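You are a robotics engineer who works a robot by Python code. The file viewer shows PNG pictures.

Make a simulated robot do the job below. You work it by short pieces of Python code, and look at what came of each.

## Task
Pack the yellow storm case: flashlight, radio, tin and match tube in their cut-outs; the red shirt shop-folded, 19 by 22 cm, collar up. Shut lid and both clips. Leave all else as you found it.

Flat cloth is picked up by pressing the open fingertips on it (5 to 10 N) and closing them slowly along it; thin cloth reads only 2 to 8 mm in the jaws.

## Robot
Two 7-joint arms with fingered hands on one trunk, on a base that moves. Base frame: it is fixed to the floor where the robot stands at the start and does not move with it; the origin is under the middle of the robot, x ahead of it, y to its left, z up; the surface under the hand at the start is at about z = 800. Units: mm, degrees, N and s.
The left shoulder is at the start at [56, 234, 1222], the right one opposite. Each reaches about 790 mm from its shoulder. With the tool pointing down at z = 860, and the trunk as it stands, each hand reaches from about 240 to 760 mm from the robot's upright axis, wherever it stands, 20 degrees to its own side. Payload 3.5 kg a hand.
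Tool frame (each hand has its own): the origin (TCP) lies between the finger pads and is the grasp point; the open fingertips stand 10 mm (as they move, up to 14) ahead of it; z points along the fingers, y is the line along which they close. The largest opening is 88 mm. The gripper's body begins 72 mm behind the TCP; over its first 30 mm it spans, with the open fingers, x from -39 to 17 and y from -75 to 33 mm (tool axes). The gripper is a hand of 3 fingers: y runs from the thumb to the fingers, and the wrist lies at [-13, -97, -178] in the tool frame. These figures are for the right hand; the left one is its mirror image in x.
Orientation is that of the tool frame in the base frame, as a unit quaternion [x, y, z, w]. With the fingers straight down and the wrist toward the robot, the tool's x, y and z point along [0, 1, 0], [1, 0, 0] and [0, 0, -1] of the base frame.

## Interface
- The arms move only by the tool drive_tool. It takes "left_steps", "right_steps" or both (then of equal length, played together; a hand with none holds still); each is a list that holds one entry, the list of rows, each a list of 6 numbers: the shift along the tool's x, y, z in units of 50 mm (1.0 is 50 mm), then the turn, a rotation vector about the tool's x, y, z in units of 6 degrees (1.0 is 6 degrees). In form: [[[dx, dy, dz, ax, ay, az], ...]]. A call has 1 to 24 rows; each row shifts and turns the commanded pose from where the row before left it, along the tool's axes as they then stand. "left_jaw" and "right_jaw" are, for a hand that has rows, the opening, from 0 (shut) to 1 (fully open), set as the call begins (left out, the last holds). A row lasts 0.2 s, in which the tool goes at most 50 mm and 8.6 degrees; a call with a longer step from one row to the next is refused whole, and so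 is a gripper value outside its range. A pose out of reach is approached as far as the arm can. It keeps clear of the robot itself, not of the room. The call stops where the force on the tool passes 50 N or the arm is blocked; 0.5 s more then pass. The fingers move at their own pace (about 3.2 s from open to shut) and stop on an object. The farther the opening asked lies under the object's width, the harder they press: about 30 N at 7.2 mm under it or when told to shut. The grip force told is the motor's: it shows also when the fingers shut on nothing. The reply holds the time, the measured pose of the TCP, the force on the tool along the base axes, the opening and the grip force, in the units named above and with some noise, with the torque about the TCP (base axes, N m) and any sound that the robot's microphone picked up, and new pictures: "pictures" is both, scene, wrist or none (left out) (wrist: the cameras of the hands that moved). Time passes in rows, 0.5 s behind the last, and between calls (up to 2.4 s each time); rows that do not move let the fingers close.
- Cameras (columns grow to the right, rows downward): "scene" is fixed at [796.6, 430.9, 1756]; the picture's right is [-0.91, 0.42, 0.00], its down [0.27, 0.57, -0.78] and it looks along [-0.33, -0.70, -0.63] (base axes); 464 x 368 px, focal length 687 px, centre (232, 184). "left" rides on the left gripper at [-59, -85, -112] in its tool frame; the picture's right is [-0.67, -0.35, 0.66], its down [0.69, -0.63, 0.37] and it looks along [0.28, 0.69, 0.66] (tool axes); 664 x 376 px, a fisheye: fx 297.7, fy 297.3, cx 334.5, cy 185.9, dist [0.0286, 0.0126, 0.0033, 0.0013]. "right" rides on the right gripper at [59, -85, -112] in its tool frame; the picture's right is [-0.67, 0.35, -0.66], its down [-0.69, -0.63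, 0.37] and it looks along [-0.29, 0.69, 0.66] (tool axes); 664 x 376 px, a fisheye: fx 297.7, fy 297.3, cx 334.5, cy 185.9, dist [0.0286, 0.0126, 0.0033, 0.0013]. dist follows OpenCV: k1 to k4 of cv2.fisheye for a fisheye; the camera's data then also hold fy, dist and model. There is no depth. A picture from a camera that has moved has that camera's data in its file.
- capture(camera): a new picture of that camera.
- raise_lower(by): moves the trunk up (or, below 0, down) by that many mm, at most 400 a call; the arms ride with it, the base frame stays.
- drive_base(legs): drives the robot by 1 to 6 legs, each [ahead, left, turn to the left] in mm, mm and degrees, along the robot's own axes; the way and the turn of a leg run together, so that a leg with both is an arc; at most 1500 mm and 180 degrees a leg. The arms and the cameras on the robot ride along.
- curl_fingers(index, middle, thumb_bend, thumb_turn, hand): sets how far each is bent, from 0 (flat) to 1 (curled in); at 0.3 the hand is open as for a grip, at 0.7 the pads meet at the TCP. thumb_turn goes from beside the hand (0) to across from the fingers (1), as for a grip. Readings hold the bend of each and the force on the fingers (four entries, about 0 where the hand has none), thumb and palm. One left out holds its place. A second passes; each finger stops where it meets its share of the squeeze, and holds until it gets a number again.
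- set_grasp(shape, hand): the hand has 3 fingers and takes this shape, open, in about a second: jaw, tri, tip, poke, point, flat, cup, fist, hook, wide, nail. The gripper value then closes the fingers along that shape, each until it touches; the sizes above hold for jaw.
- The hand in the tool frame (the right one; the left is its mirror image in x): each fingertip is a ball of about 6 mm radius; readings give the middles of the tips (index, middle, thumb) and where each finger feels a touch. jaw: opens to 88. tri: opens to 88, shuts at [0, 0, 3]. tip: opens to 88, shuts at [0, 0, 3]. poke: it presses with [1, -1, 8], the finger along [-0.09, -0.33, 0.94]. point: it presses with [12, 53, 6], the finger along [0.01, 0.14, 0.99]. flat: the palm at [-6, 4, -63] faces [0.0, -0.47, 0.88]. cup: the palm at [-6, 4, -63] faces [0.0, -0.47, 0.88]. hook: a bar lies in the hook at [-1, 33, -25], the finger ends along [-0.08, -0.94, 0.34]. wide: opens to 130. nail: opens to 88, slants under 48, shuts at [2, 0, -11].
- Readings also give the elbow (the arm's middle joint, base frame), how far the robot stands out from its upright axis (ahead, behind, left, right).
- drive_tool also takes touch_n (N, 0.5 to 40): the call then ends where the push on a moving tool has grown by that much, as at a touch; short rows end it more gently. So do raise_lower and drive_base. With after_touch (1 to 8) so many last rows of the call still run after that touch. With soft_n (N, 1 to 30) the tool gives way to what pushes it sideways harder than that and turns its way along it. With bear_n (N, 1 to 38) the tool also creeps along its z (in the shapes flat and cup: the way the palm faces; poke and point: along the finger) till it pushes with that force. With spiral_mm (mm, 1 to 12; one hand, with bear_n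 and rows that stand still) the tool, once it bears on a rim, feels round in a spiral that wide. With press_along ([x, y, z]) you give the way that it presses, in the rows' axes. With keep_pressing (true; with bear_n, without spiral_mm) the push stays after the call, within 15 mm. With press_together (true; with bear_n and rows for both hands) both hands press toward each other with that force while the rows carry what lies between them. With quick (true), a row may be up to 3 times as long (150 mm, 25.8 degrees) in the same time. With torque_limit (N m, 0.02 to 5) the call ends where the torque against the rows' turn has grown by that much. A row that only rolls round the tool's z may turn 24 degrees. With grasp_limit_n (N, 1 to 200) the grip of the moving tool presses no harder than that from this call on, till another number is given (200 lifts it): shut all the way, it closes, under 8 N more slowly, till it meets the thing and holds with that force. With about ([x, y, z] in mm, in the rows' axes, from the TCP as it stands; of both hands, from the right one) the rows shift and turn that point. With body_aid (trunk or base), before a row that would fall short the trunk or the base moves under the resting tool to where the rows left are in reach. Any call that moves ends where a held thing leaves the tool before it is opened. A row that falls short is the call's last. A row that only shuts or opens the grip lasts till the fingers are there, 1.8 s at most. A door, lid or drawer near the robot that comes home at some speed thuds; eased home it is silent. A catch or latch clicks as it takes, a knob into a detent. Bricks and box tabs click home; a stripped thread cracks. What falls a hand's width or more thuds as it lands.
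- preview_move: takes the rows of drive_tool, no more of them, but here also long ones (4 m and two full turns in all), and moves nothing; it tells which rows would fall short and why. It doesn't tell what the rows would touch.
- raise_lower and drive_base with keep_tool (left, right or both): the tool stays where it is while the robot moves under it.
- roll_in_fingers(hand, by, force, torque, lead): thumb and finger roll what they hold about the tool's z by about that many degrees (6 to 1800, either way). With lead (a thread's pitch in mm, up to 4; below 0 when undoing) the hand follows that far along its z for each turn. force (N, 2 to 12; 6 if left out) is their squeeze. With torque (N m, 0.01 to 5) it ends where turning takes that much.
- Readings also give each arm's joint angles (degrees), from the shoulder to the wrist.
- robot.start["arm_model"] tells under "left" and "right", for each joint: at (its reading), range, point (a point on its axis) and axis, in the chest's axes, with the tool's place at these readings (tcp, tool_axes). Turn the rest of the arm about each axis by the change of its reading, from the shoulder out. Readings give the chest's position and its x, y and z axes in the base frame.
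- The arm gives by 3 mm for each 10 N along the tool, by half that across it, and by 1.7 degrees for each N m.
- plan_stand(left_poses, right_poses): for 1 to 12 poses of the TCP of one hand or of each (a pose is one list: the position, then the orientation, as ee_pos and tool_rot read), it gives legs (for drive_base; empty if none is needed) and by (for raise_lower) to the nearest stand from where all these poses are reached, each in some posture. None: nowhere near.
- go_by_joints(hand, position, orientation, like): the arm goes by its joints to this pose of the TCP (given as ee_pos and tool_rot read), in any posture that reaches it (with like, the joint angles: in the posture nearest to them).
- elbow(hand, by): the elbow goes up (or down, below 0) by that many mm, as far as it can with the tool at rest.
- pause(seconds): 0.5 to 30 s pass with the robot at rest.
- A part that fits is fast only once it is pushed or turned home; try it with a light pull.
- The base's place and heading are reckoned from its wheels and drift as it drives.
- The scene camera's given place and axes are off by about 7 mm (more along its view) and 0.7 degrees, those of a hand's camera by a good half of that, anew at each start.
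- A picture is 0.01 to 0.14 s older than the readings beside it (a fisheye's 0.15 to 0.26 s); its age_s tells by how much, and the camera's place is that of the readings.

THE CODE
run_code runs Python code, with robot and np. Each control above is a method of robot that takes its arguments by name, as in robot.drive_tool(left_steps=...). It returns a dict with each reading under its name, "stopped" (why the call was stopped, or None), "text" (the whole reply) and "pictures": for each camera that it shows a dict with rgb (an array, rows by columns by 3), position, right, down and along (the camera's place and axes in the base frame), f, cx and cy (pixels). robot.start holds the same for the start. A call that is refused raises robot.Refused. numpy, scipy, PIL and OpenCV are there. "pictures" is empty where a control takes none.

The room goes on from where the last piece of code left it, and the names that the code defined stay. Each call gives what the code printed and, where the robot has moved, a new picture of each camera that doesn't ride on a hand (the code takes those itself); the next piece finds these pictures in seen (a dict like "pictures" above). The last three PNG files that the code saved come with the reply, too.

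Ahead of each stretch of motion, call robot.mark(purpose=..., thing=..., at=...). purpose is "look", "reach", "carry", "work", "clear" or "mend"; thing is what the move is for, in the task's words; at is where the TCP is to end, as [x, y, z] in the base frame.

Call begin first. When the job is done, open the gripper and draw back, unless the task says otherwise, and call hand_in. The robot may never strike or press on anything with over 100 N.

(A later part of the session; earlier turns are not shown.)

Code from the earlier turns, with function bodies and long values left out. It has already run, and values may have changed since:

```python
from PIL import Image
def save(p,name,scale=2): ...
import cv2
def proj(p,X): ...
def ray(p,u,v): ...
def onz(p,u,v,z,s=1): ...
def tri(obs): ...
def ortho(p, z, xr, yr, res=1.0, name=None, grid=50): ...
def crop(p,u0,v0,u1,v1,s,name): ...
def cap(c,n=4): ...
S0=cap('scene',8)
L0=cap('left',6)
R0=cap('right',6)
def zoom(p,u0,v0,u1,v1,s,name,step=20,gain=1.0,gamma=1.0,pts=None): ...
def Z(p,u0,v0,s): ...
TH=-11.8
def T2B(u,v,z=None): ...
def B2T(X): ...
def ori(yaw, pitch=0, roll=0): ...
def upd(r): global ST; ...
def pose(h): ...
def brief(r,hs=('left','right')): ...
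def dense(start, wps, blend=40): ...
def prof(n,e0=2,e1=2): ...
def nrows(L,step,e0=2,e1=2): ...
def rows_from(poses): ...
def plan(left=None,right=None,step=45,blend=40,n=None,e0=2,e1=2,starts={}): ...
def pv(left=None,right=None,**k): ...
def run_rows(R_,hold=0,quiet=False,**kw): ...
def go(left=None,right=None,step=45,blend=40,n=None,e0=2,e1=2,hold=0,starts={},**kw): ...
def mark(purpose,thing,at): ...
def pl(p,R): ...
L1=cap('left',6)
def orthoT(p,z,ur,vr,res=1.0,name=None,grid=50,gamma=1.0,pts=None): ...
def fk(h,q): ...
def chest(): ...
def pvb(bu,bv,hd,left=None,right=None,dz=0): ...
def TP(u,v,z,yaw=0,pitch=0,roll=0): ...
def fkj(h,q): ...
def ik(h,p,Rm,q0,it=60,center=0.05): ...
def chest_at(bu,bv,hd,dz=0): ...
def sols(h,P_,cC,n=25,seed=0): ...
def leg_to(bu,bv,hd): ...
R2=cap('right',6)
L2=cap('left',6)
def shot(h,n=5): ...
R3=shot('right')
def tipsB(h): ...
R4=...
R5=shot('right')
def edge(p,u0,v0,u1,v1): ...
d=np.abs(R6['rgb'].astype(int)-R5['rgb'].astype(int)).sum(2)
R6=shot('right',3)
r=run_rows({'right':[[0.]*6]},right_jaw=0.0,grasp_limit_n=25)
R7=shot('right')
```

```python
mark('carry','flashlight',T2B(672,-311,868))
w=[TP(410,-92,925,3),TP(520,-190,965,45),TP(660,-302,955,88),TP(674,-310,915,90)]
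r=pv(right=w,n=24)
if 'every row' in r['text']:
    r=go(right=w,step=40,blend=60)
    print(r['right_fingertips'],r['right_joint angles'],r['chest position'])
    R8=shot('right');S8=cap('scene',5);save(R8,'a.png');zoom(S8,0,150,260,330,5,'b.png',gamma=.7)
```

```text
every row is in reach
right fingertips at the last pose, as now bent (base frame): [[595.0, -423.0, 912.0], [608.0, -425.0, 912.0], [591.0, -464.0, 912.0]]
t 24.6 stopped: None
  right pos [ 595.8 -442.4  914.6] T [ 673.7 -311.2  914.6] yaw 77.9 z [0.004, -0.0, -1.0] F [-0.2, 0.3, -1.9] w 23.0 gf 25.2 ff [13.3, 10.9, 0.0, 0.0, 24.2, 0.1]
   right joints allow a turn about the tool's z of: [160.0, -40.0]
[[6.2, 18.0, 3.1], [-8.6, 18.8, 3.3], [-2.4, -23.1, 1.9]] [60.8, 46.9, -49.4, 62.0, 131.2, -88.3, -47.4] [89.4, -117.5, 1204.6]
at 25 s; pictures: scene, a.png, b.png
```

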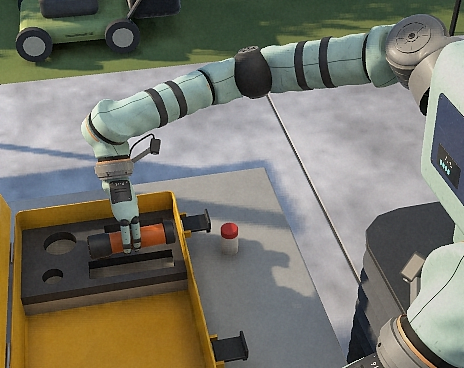

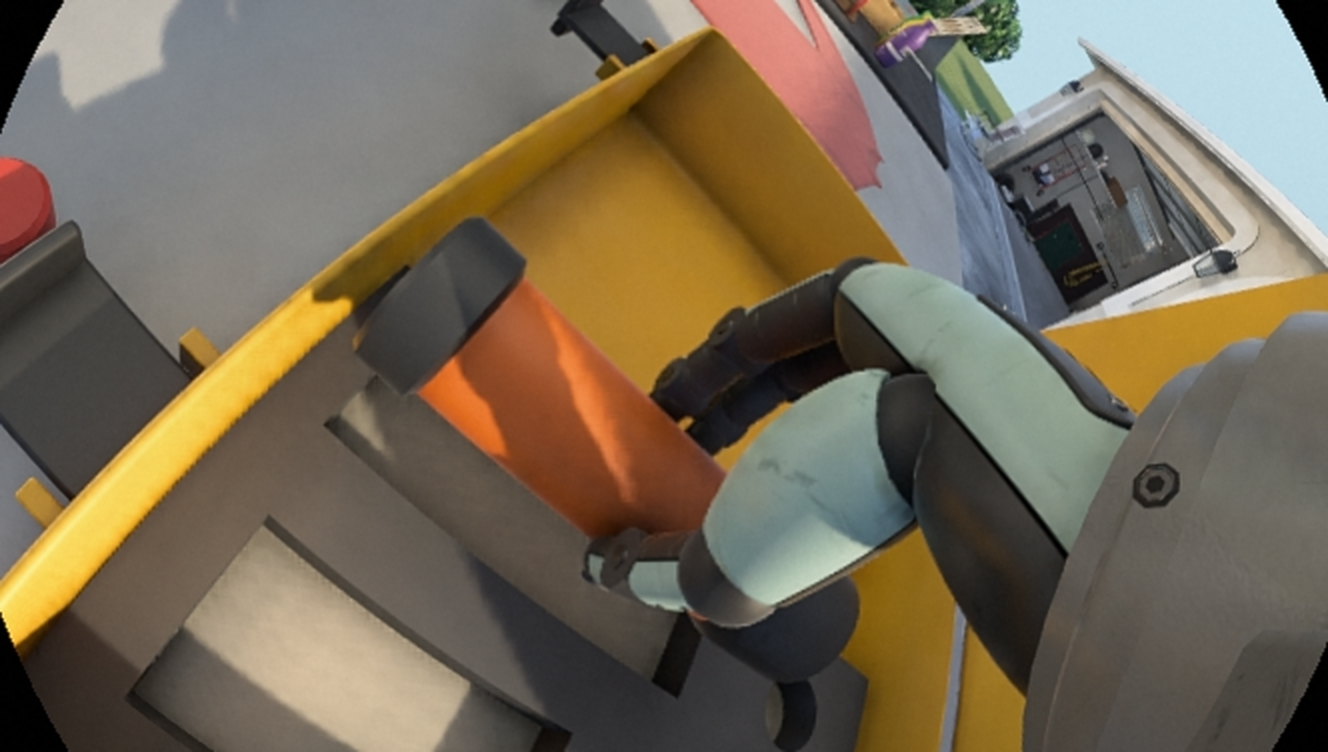

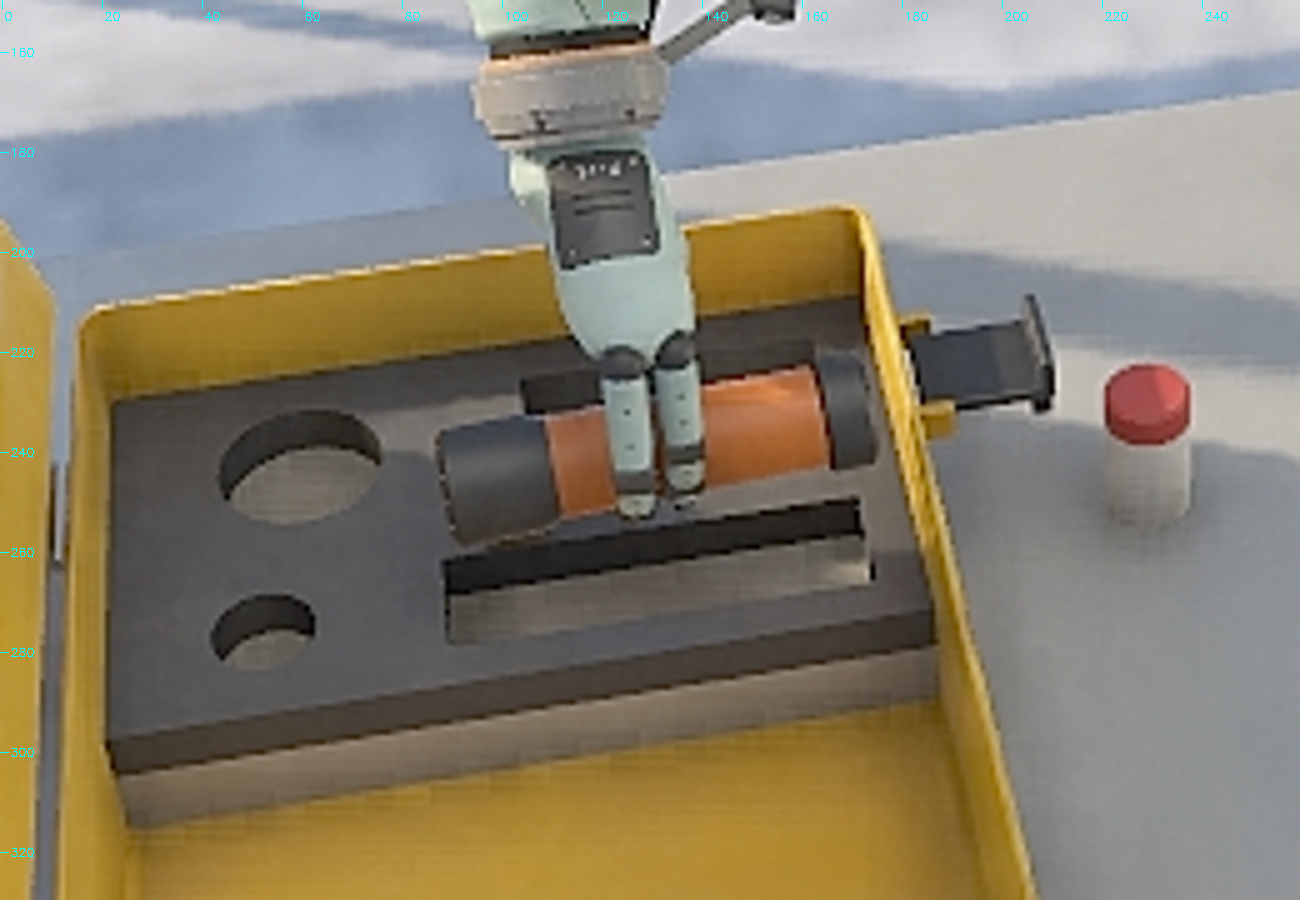

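```python
ims=[orthoT(p,z,(570,840),(-440,-260),0.3,None,10,.6) for p,z in ((R8,858),(R8,914),(S8,914))]
Image.fromarray(np.hstack(ims)).save('a.png')
```

```text
at 25 s; pictures: a.png
```

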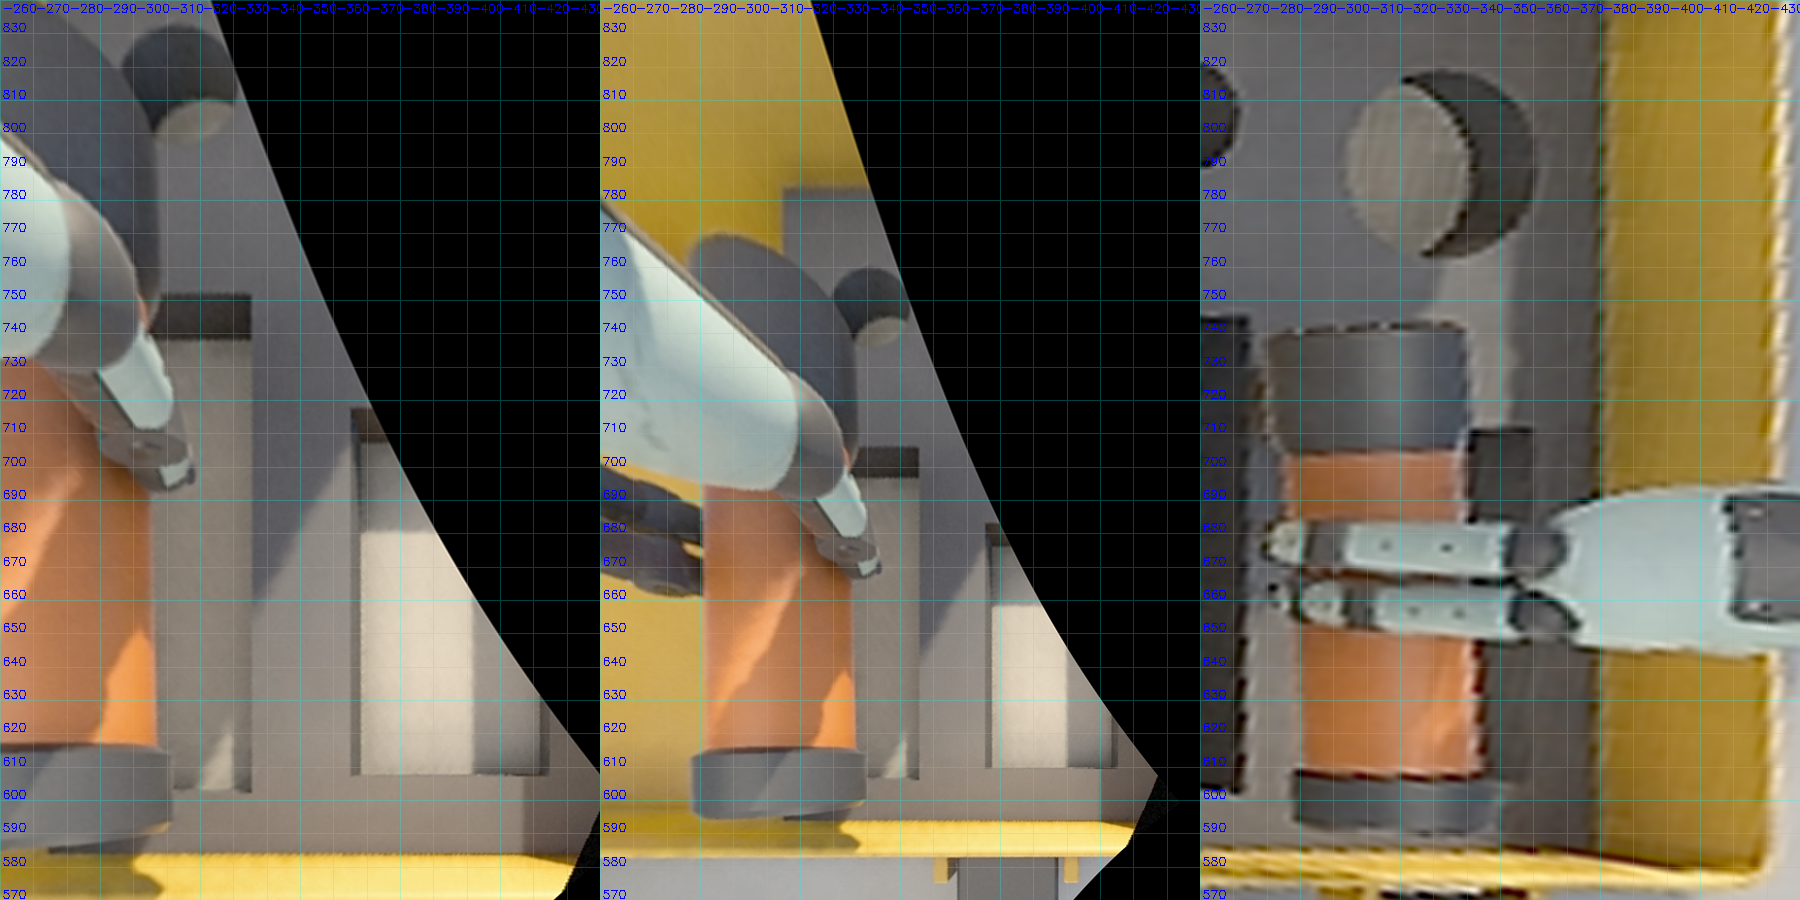

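```python
r=go(right=[TP(679.2,-309,884,87.3,0,-1.8)],step=15,e0=1,e1=1)
R9=shot('right');S9=cap('scene',5)
ims=[orthoT(p,z,(570,840),(-400,-260),0.3,None,10,.6) for p,z in ((R9,858),(R9,884),(S9,884))]
Image.fromarray(np.hstack(ims)).save('a.png');save(R9,'b.png')
print(B2T(R9['position']),B2T(R8['position']))
```

```text
t 25.9 stopped: None
  right pos [ 601.2 -440.5  883.8] T [ 678.6 -308.2  883.8] yaw 75.8 z [0.026, -0.003, -1.0] F [-0.3, -1.0, -1.7] w 23.0 gf 25.3 ff [14.8, 9.6, 0.1, 0.1, 24.4, 0.0]
   right joints allow a turn about the tool's z of: [200.0, -30.0]
[ 613.2 -391.4  993.8] [ 613.9 -396.2 1026.3]
at 26 s; pictures: scene, a.png, b.png
```

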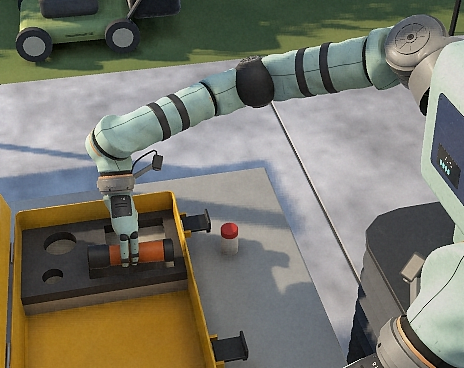

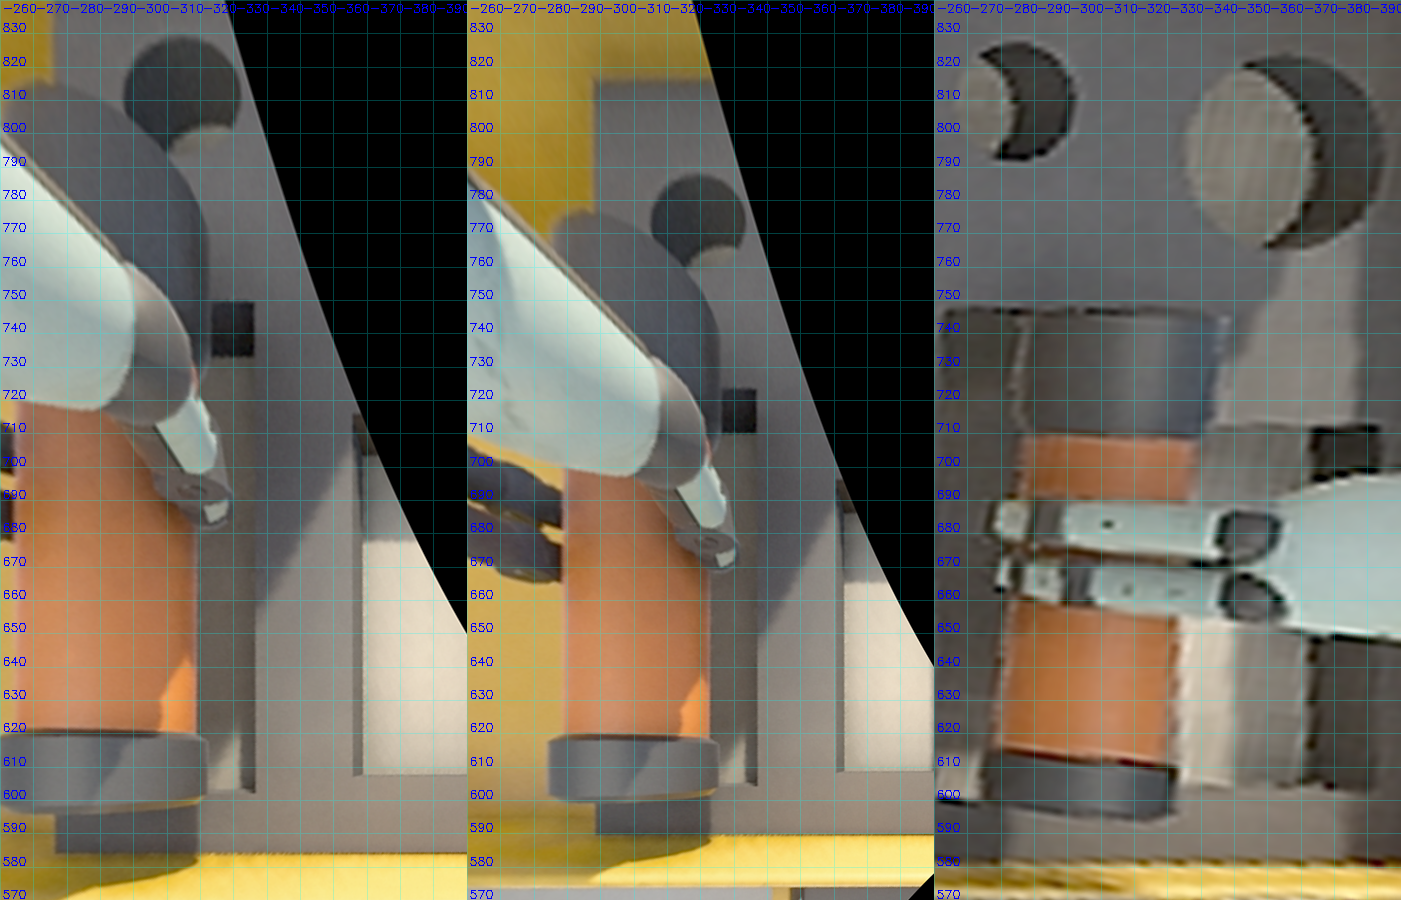

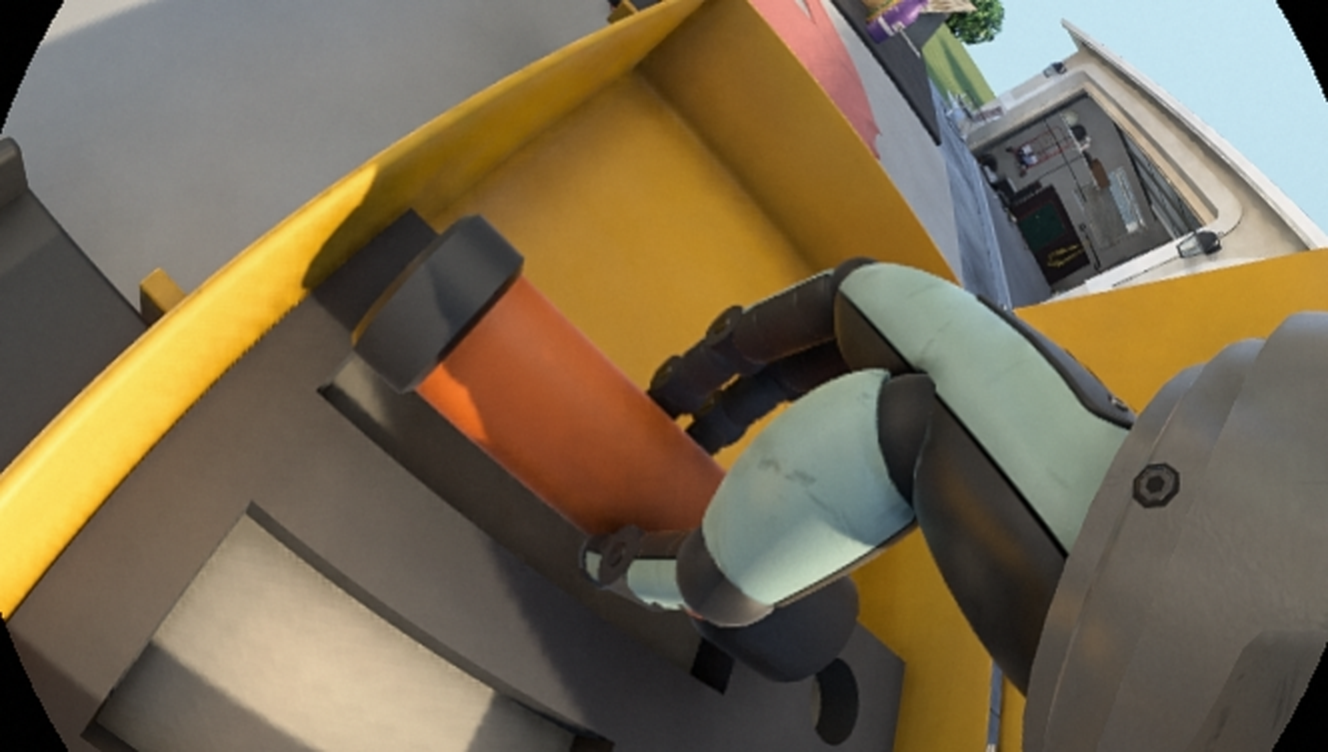

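```python
R9b=shot('right')
print(R9b['age_s'],B2T(R9b['position']),np.abs(R9b['rgb'].astype(int)-R9['rgb']).mean())
ims=[orthoT(p,z,(570,840),(-400,-260),0.3,None,10,.6) for p,z in ((R9,858),(R9b,858),(R9b,884))]
Image.fromarray(np.hstack(ims)).save('a.png')
r=robot.capture(camera='right');print(r.keys());print(r['text'])
```

```text
0.208 [ 613.2 -391.4  993.8] 1.1313271703836623
dict_keys(['stopped', 'text', 'taken', 'pictures'])
taken
at 26 s; pictures: a.png
```

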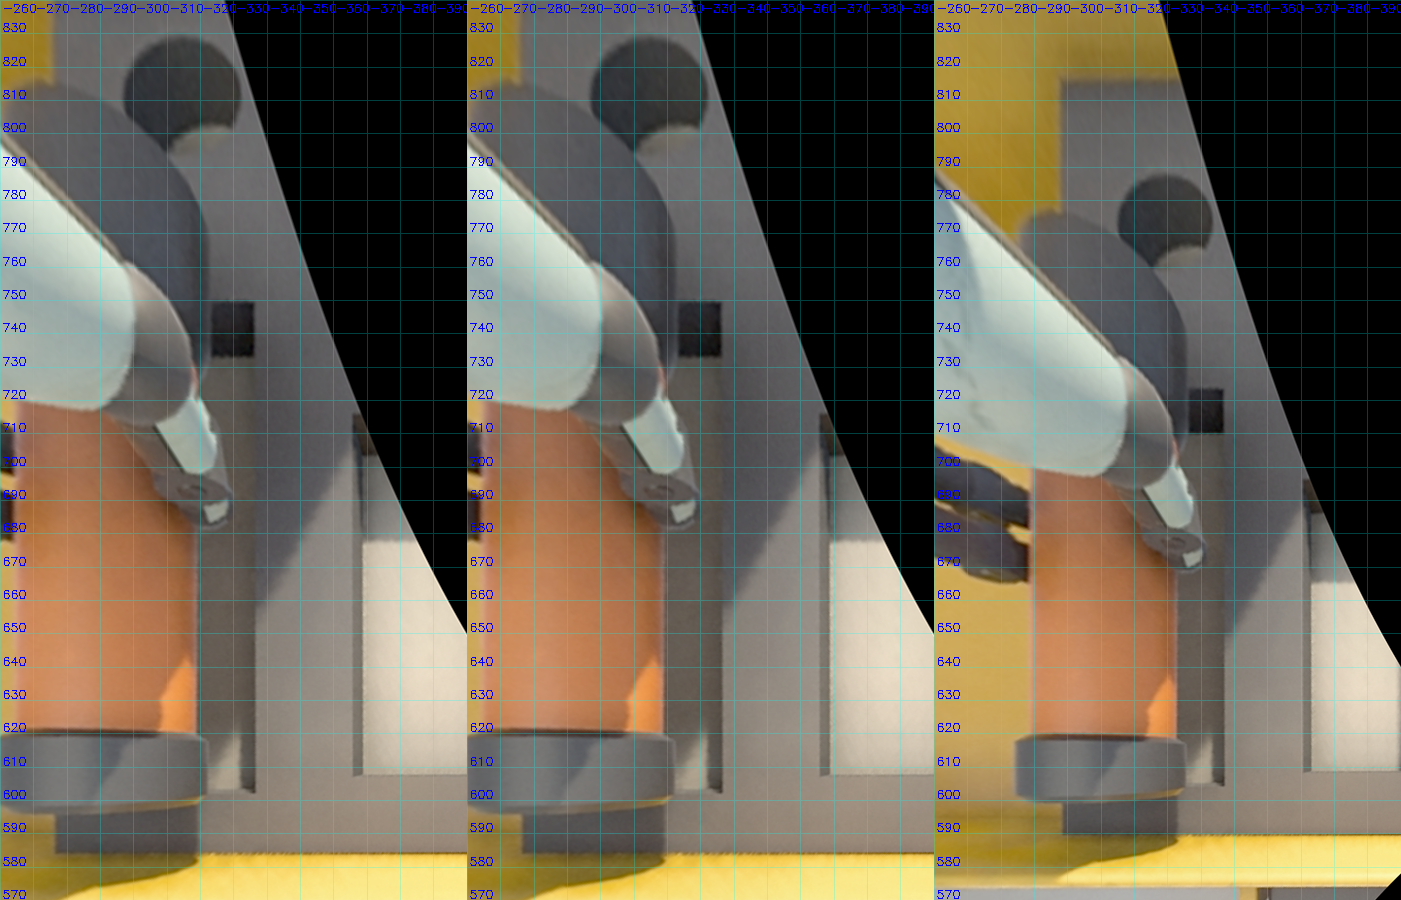

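```python
r=go(right=[TP(680,-308.5,879,88,0,-1.2),TP(680,-308.5,860,88,0,-1.2)],step=4,e0=0,e1=0,blend=2,touch_n=5)
print(r['text'][-300:])
R10=shot('right');S10=cap('scene',5);save(R10,'a.png');zoom(S10,60,200,200,300,9,'b.png',gamma=.7)
```

```text
t 27.9 stopped: stopped in row 7 (right hand): the force on the tool changed by as much as was asked; the commanded pose now lies on the row's line, as far along as the tool got
  right pos [ 602.5 -442.1  865. ] T [ 680.2 -309.5  865. ] yaw 75.7 z [0.021, -0.011, -1.0] F [0.1, -0.5, 0.1] w 22.4 gf 25.5 ff [15.4, 9.5, 0.1, 0.0, 25.9, 0.0]
   right joints allow a turn about the tool's z of: [200.0, -30.0] | stopped in row 7 (right hand): the force on the tool changed by as much as was asked; the commanded pose now lies on the row's line, as far along as the tool got
0.0]
chest position: [89.5, -117.4, 1204.6]
chest axes: [[0.9763, -0.1989, -0.0849], [0.1996, 0.9799, -0.0004], [0.0833, -0.0165, 0.9964]]
stopped in row 7 (right hand): the force on the tool changed by as much as was asked; the commanded pose now lies on the row's line, as far along as the tool got
at 28 s; pictures: scene, a.png, b.png
```

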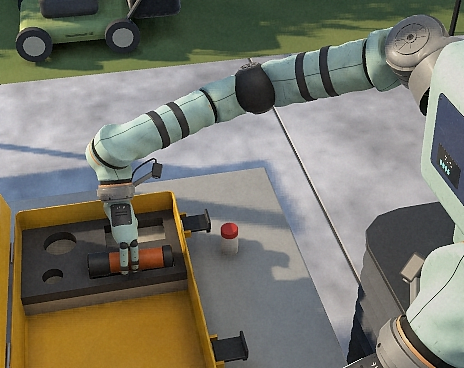

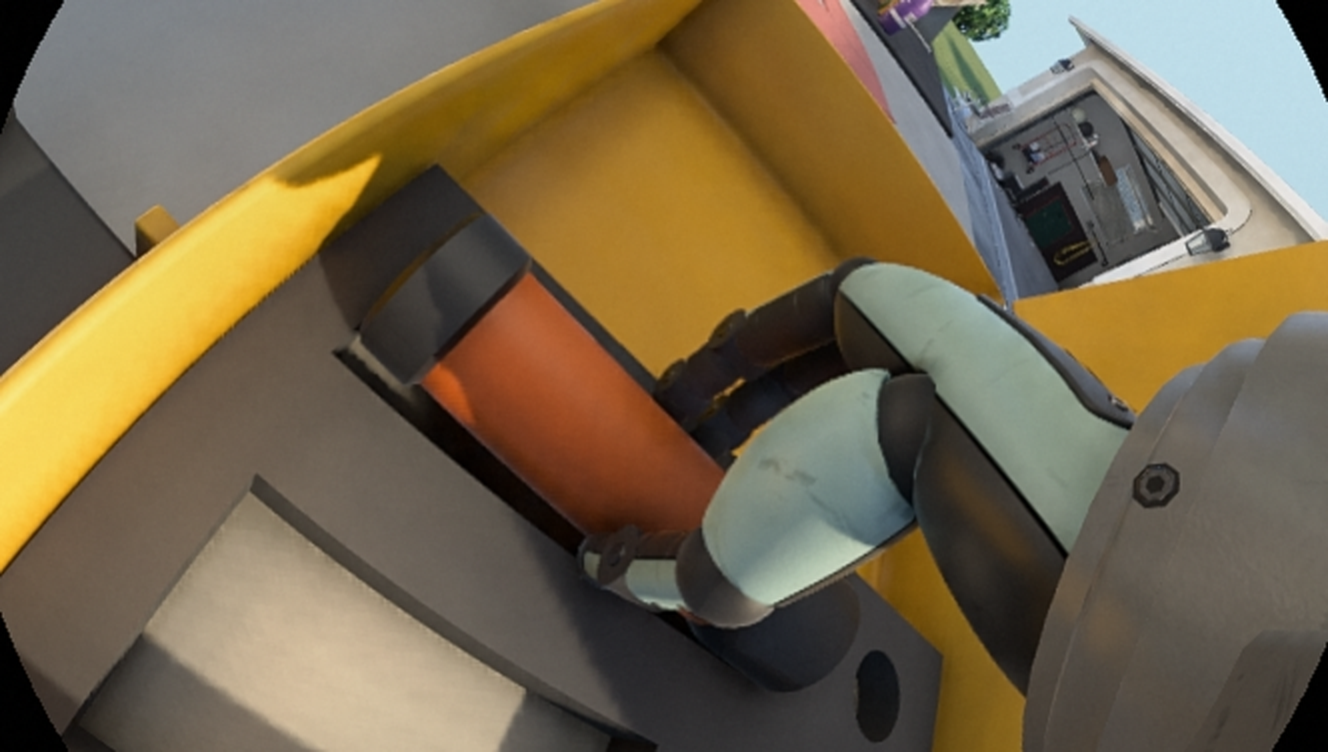

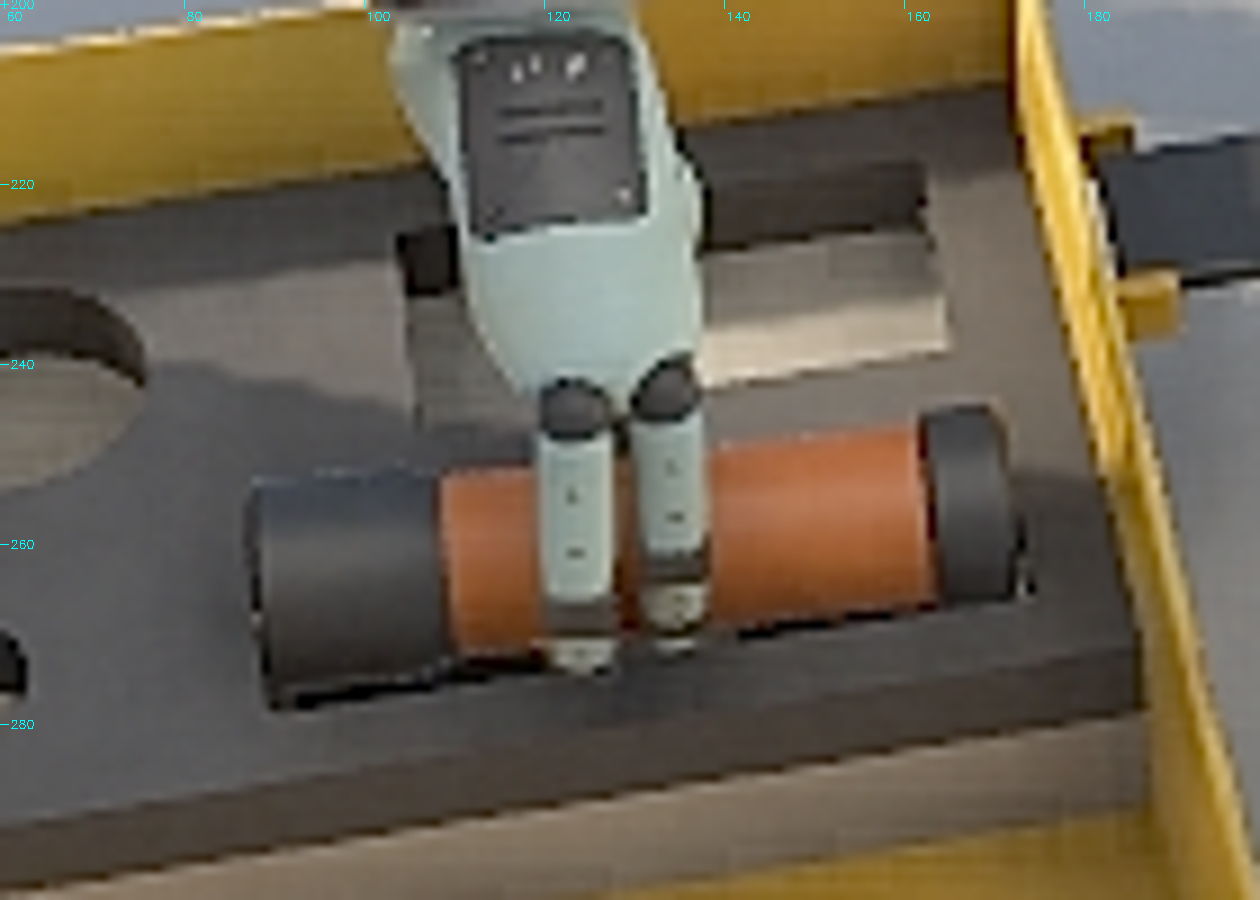

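```python
mark('clear','flashlight',T2B(680,-309,866))
r=go(right=[TP(680,-309.3,866.5,87.6,0,-1.2)],n=1,right_jaw=0.52,hold=3)
R11=shot('right');S11=cap('scene',5);save(R11,'a.png');zoom(S11,60,200,200,300,9,'b.png',gamma=.7)
```

```text
t 29.2 stopped: None
  right pos [ 602.9 -441.4  866.4] T [ 680.4 -308.8  866.4] yaw 75.8 z [0.022, -0.005, -1.0] F [-0.2, -0.5, 1.8] w 45.1 gf 0.1 ff [0.1, 0.0, 0.0, 0.1, 0.1, 0.0]
   right joints allow a turn about the tool's z of: [200.0, -30.0]
at 29 s; pictures: scene, a.png, b.png
```

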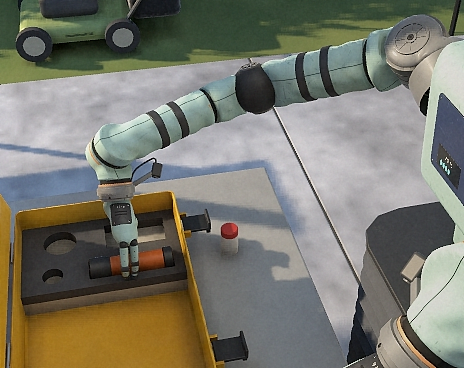

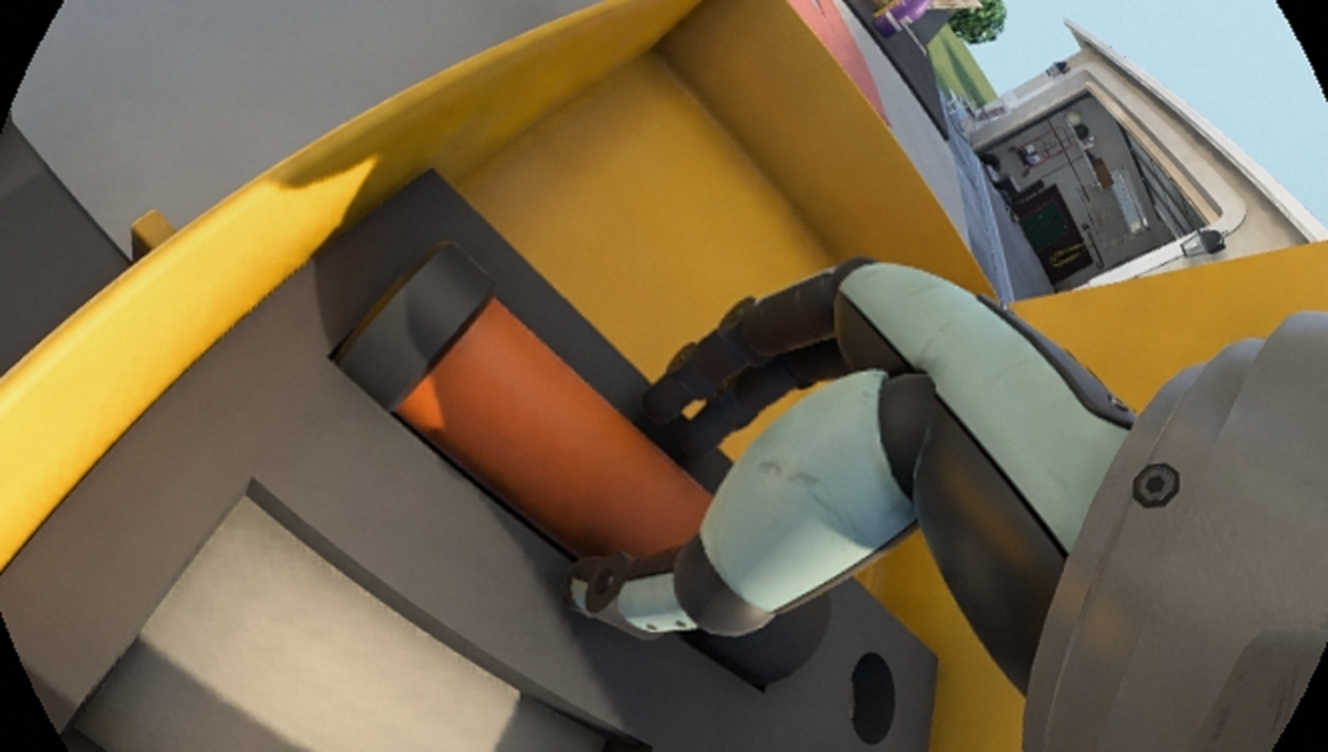

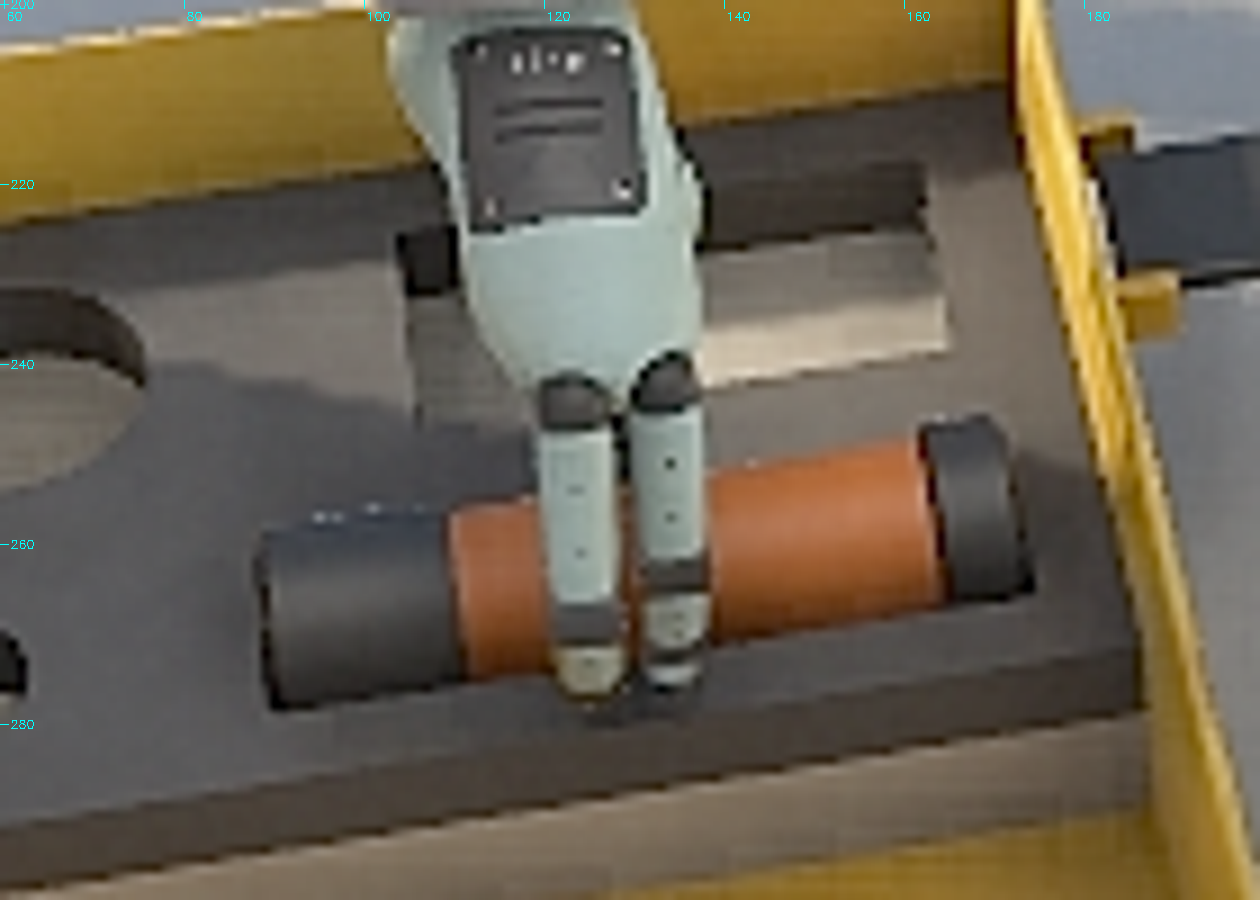

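```python
def cyl(c,a,b,z,r):
    # c: camera (s,z); a,b: silhouette edges on plane z
    A=np.arctan2(a-c[0],c[1]-z);B=np.arctan2(b-c[0],c[1]-z);d=r/np.sin(abs(A-B)/2);m=(A+B)/2
    return c[0]+d*np.sin(m),c[1]-d*np.cos(m)
orthoT(R11,857,(570,800),(-380,-260),0.25,'a.png',10,.6);print(B2T(R11['position']))
X,e=tri([(R0,1088,133,2),(R3,1255,196,2),(R4,1309,178,2),(R5,1283,181,2)]);print('lid top right',B2T(X),e)
X,e=tri([(R2,340.5,43.2),(R3,1050,338,2),(R4,1097,321,2),(R5,1074,330,2)]);print('lid low right',B2T(X),e)
X,e=tri([(L0,413.5,100.5),(L2,492,38)]);print('lid low left',B2T(X),e)
X,e=tri([(L0,418.5,104),(L2,498.5,39.5)]);print('rim back left',B2T(X),e)
X,e=tri([(L0,502,243),(L2,1248,267,2),(R8,712,30,2),(R3,698,45,2)]);print('rim front left',B2T(X),e)
X,e=tri([(R0,364,223.5),(R2,488,227,2),(S0,171.5,191.5)]);print('rim front right',B2T(X),e)
X,e=tri([(R2,334.5,44),(S0,17,212)]);print('rim back right',B2T(X),e)
```

```text
[ 615.4 -391.7  976.7]
lid top right [ 965.8 -448.  1195.7] [3.4, 1.6, 1.5, 1.8]
lid low right [ 891.1 -450.   904.3] [3.0, 3.8, 2.5, 2.0]
lid low left [887.4  -5.9 901.7] [0.0, 0.0]
rim back left [872.2  -9.8 901.7] [0.2, 0.2]
rim front left [583.8  -3.4 896.7] [4.2, 3.4, 2.5, 2.8]
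rim front right [ 576.8 -446.2  901.2] [1.9, 2.3, 3.1]
rim back right [ 866.6 -446.   902.5] [0.6, 0.6]
at 29 s; pictures: a.png
```

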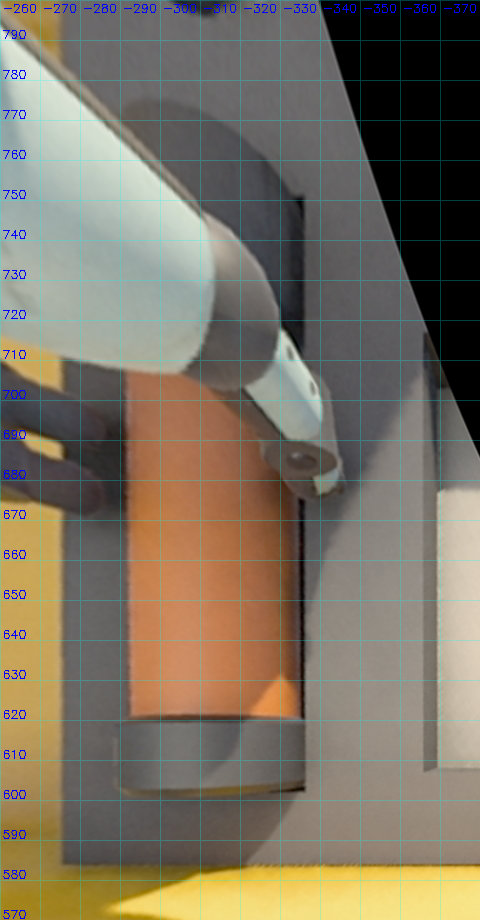

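```python
def azview(p,az=(-50,0),el=(-50,30),res=0.1):
    A,E=np.meshgrid(np.radians(np.arange(az[1],az[0],-res)+TH),np.radians(np.arange(el[1],el[0],-res)))
    D=np.stack([np.cos(E)*np.cos(A),np.cos(E)*np.sin(A),np.sin(E)],-1)
    uv=proj(p,np.array(p['position'])+1000*D).astype(np.float32)
    im=np.ascontiguousarray(cv2.remap(p['rgb'],uv[...,0],uv[...,1],cv2.INTER_CUBIC))
    for a in range(int(az[0]),int(az[1])+1,5):
        c=int((az[1]-a)/res);cv2.line(im,(c,0),(c,im.shape[0]),(255,0,255),1);cv2.putText(im,str(a),(c+2,12),0,.4,(255,0,0),1)
    return im
Image.fromarray(np.hstack([azview(R2,(-35,-10)),azview(R0,(-40,-15)),azview(R3,(-55,-30)),azview(R5,(-55,-30))])).save('a.png')
for p in(R2,R0,R3,R5): print(B2T(p['position']))
ims=[orthoT(p,z,(-100,700),(-700,500),2,None,100,.6) for p,z in((R0,200),(R3,200),(L1,200),(R2,200))]
Image.fromarray(np.vstack([np.hstack(ims[:2]),np.hstack(ims[2:])])).save('b.png')
```

```text
[ 343.7 -483.  1147.6]
[ 302.3 -332.3 1147.9]
[317.9 -23.4 996.2]
[321.4 -27.5 966.3]
at 29 s; pictures: a.png, b.png
```

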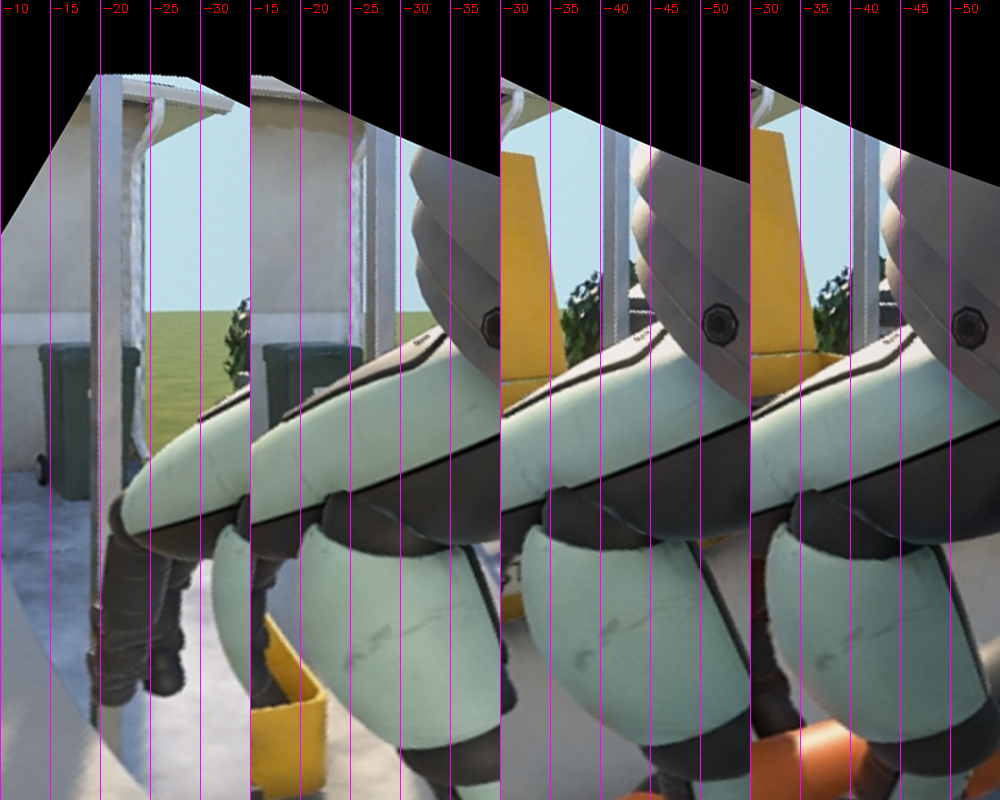

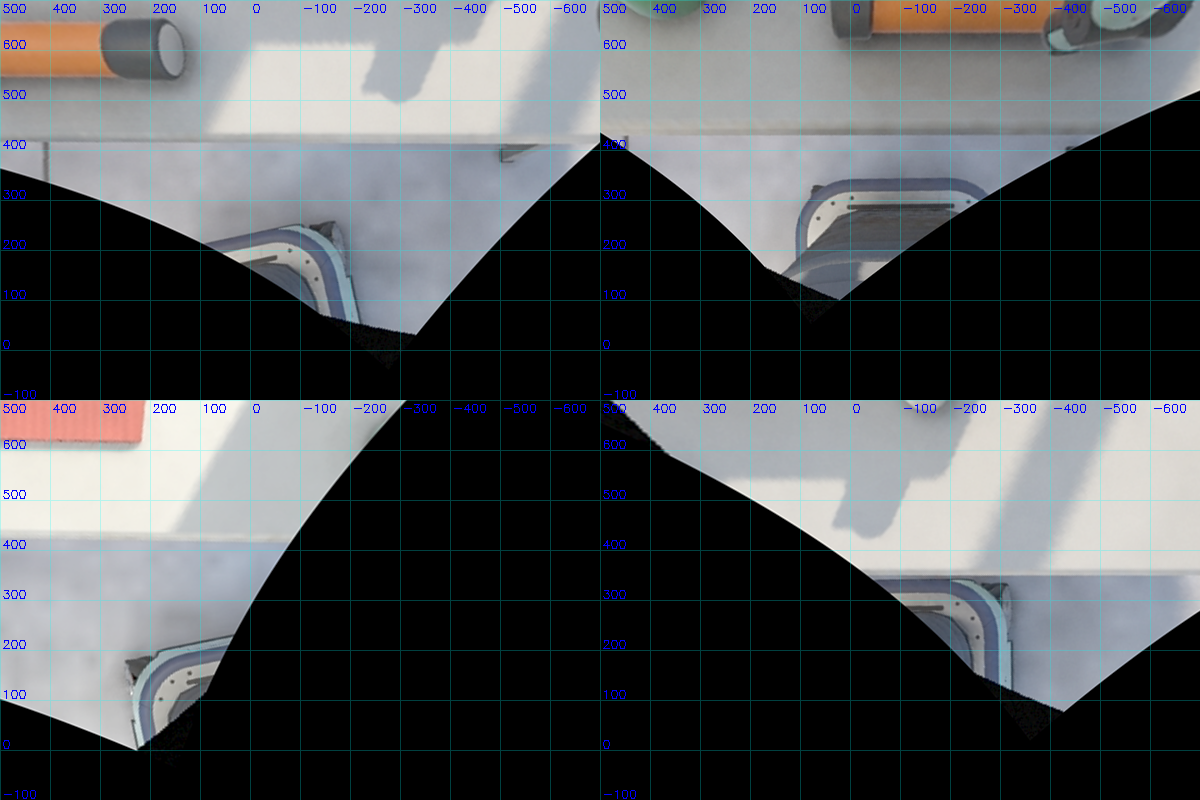

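```python
def rel2T(b,ah,le):
    a=np.radians(b[2]);return b[0]+ah*np.cos(a)-le*np.sin(a),b[1]+ah*np.sin(a)+le*np.cos(a)
for b in[(597,-890,108),(580,-900,100),(560,-900,105),(590,-920,108),(560,-880,95)]:
    u,v=rel2T(b,570,-210);u2,v2=rel2T(b,440,-230)
    seq=[TP(u,v,950,b[2]+88),TP(u2,v2,980,b[2]+40),TP(800,-530,950,150),TP(920,-560,920,165),TP(1010,-520,900,178),TP(1018,-398,890,180),TP(1018,-398,822,180),TP(1018,-398,870,180),TP(1015,-530,900,180),TP(900,-560,930,155),TP(780,-520,950,120),TP(660,-394,950,90),TP(660,-394,862,90),TP(660,-394,980,90)]
    print(b,(round(u2),round(v2)),pvb(b[0],b[1],b[2]+TH,right=seq))
```

```text
(597, -890, 108) (680, -400) right hand would fall short: row 11, 12, 13, 14 (row 11: joint 1, 4 at its end (1 is at the shoulder); short by 41.0 mm and 12.0 degrees; another posture of the arm reaches the last pose; with body_aid the robot looks for a place from which the rows are in reach)
(580, -900, 100) (730, -427) every row is in reach
(560, -900, 105) (668, -415) right hand would fall short: row 12, 13, 14 (row 12: joint 1, 2 at its end (1 is at the shoulder); short by 32.0 mm and 5.0 degrees; another posture of the arm reaches the last pose; with body_aid the robot looks for a place from which the rows are in reach)
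(590, -920, 108) (673, -430) right hand would fall short: row 12, 13, 14 (row 12: joint 1, 2 at its end (1 is at the shoulder); short by 43.0 mm and 7.0 degrees; another posture of the arm reaches the last pose; with body_aid the robot looks for a place from which the rows are in reach)
(560, -880, 95) (751, -422) every row is in reach
at 29 s; pictures: scene
```

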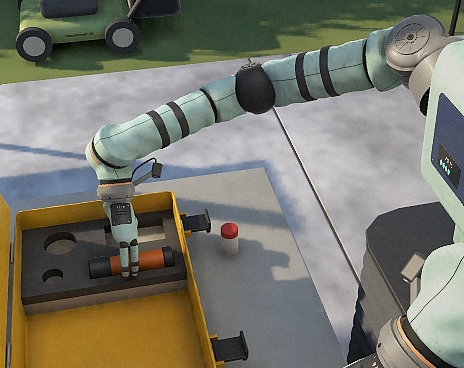

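```python
B=(570,-890,99)
w=[TP(680,-309,940,88),TP(550,-328,985,55)]
r=pv(right=w,n=12)
if 'every row' in r['text']:
    mark('clear','flashlight',w[-1][0])
    r=go(right=w,right_jaw=0.95,blend=50)
    print(r['right_joint angles'],'elbow',B2T(r['right_elbow']),r['stands out'],r['robot x, y, heading'])
    R12=shot('right');S12=cap('scene',5);save(R12,'a.png')
```

```text
every row is in reach
right fingertips at the last pose, as now bent (base frame): [[487.0, -410.0, 981.0], [498.0, -422.0, 982.0], [448.0, -456.0, 983.0]]
t 31.2 stopped: None
  right pos [ 469.9 -434.8  985.3] T [ 548.9 -329.5  985.3] yaw 43.6 z [0.002, 0.004, -1.0] F [-0.1, -1.0, 1.0] w 81.8 gf 0.0 ff [0.0, 0.1, 0.0, 0.1, 0.0, 0.1]
   right joints allow a turn about the tool's z of: [100.0, -90.0]
[45.9, 80.1, -44.7, 118.4, 105.4, -58.2, 5.7] elbow [ 288.8 -609.8 1184. ] [490.0, 260.0, 590.0, 580.0] [87.5, -118.6, -11.7]
at 31 s; pictures: scene, a.png
```

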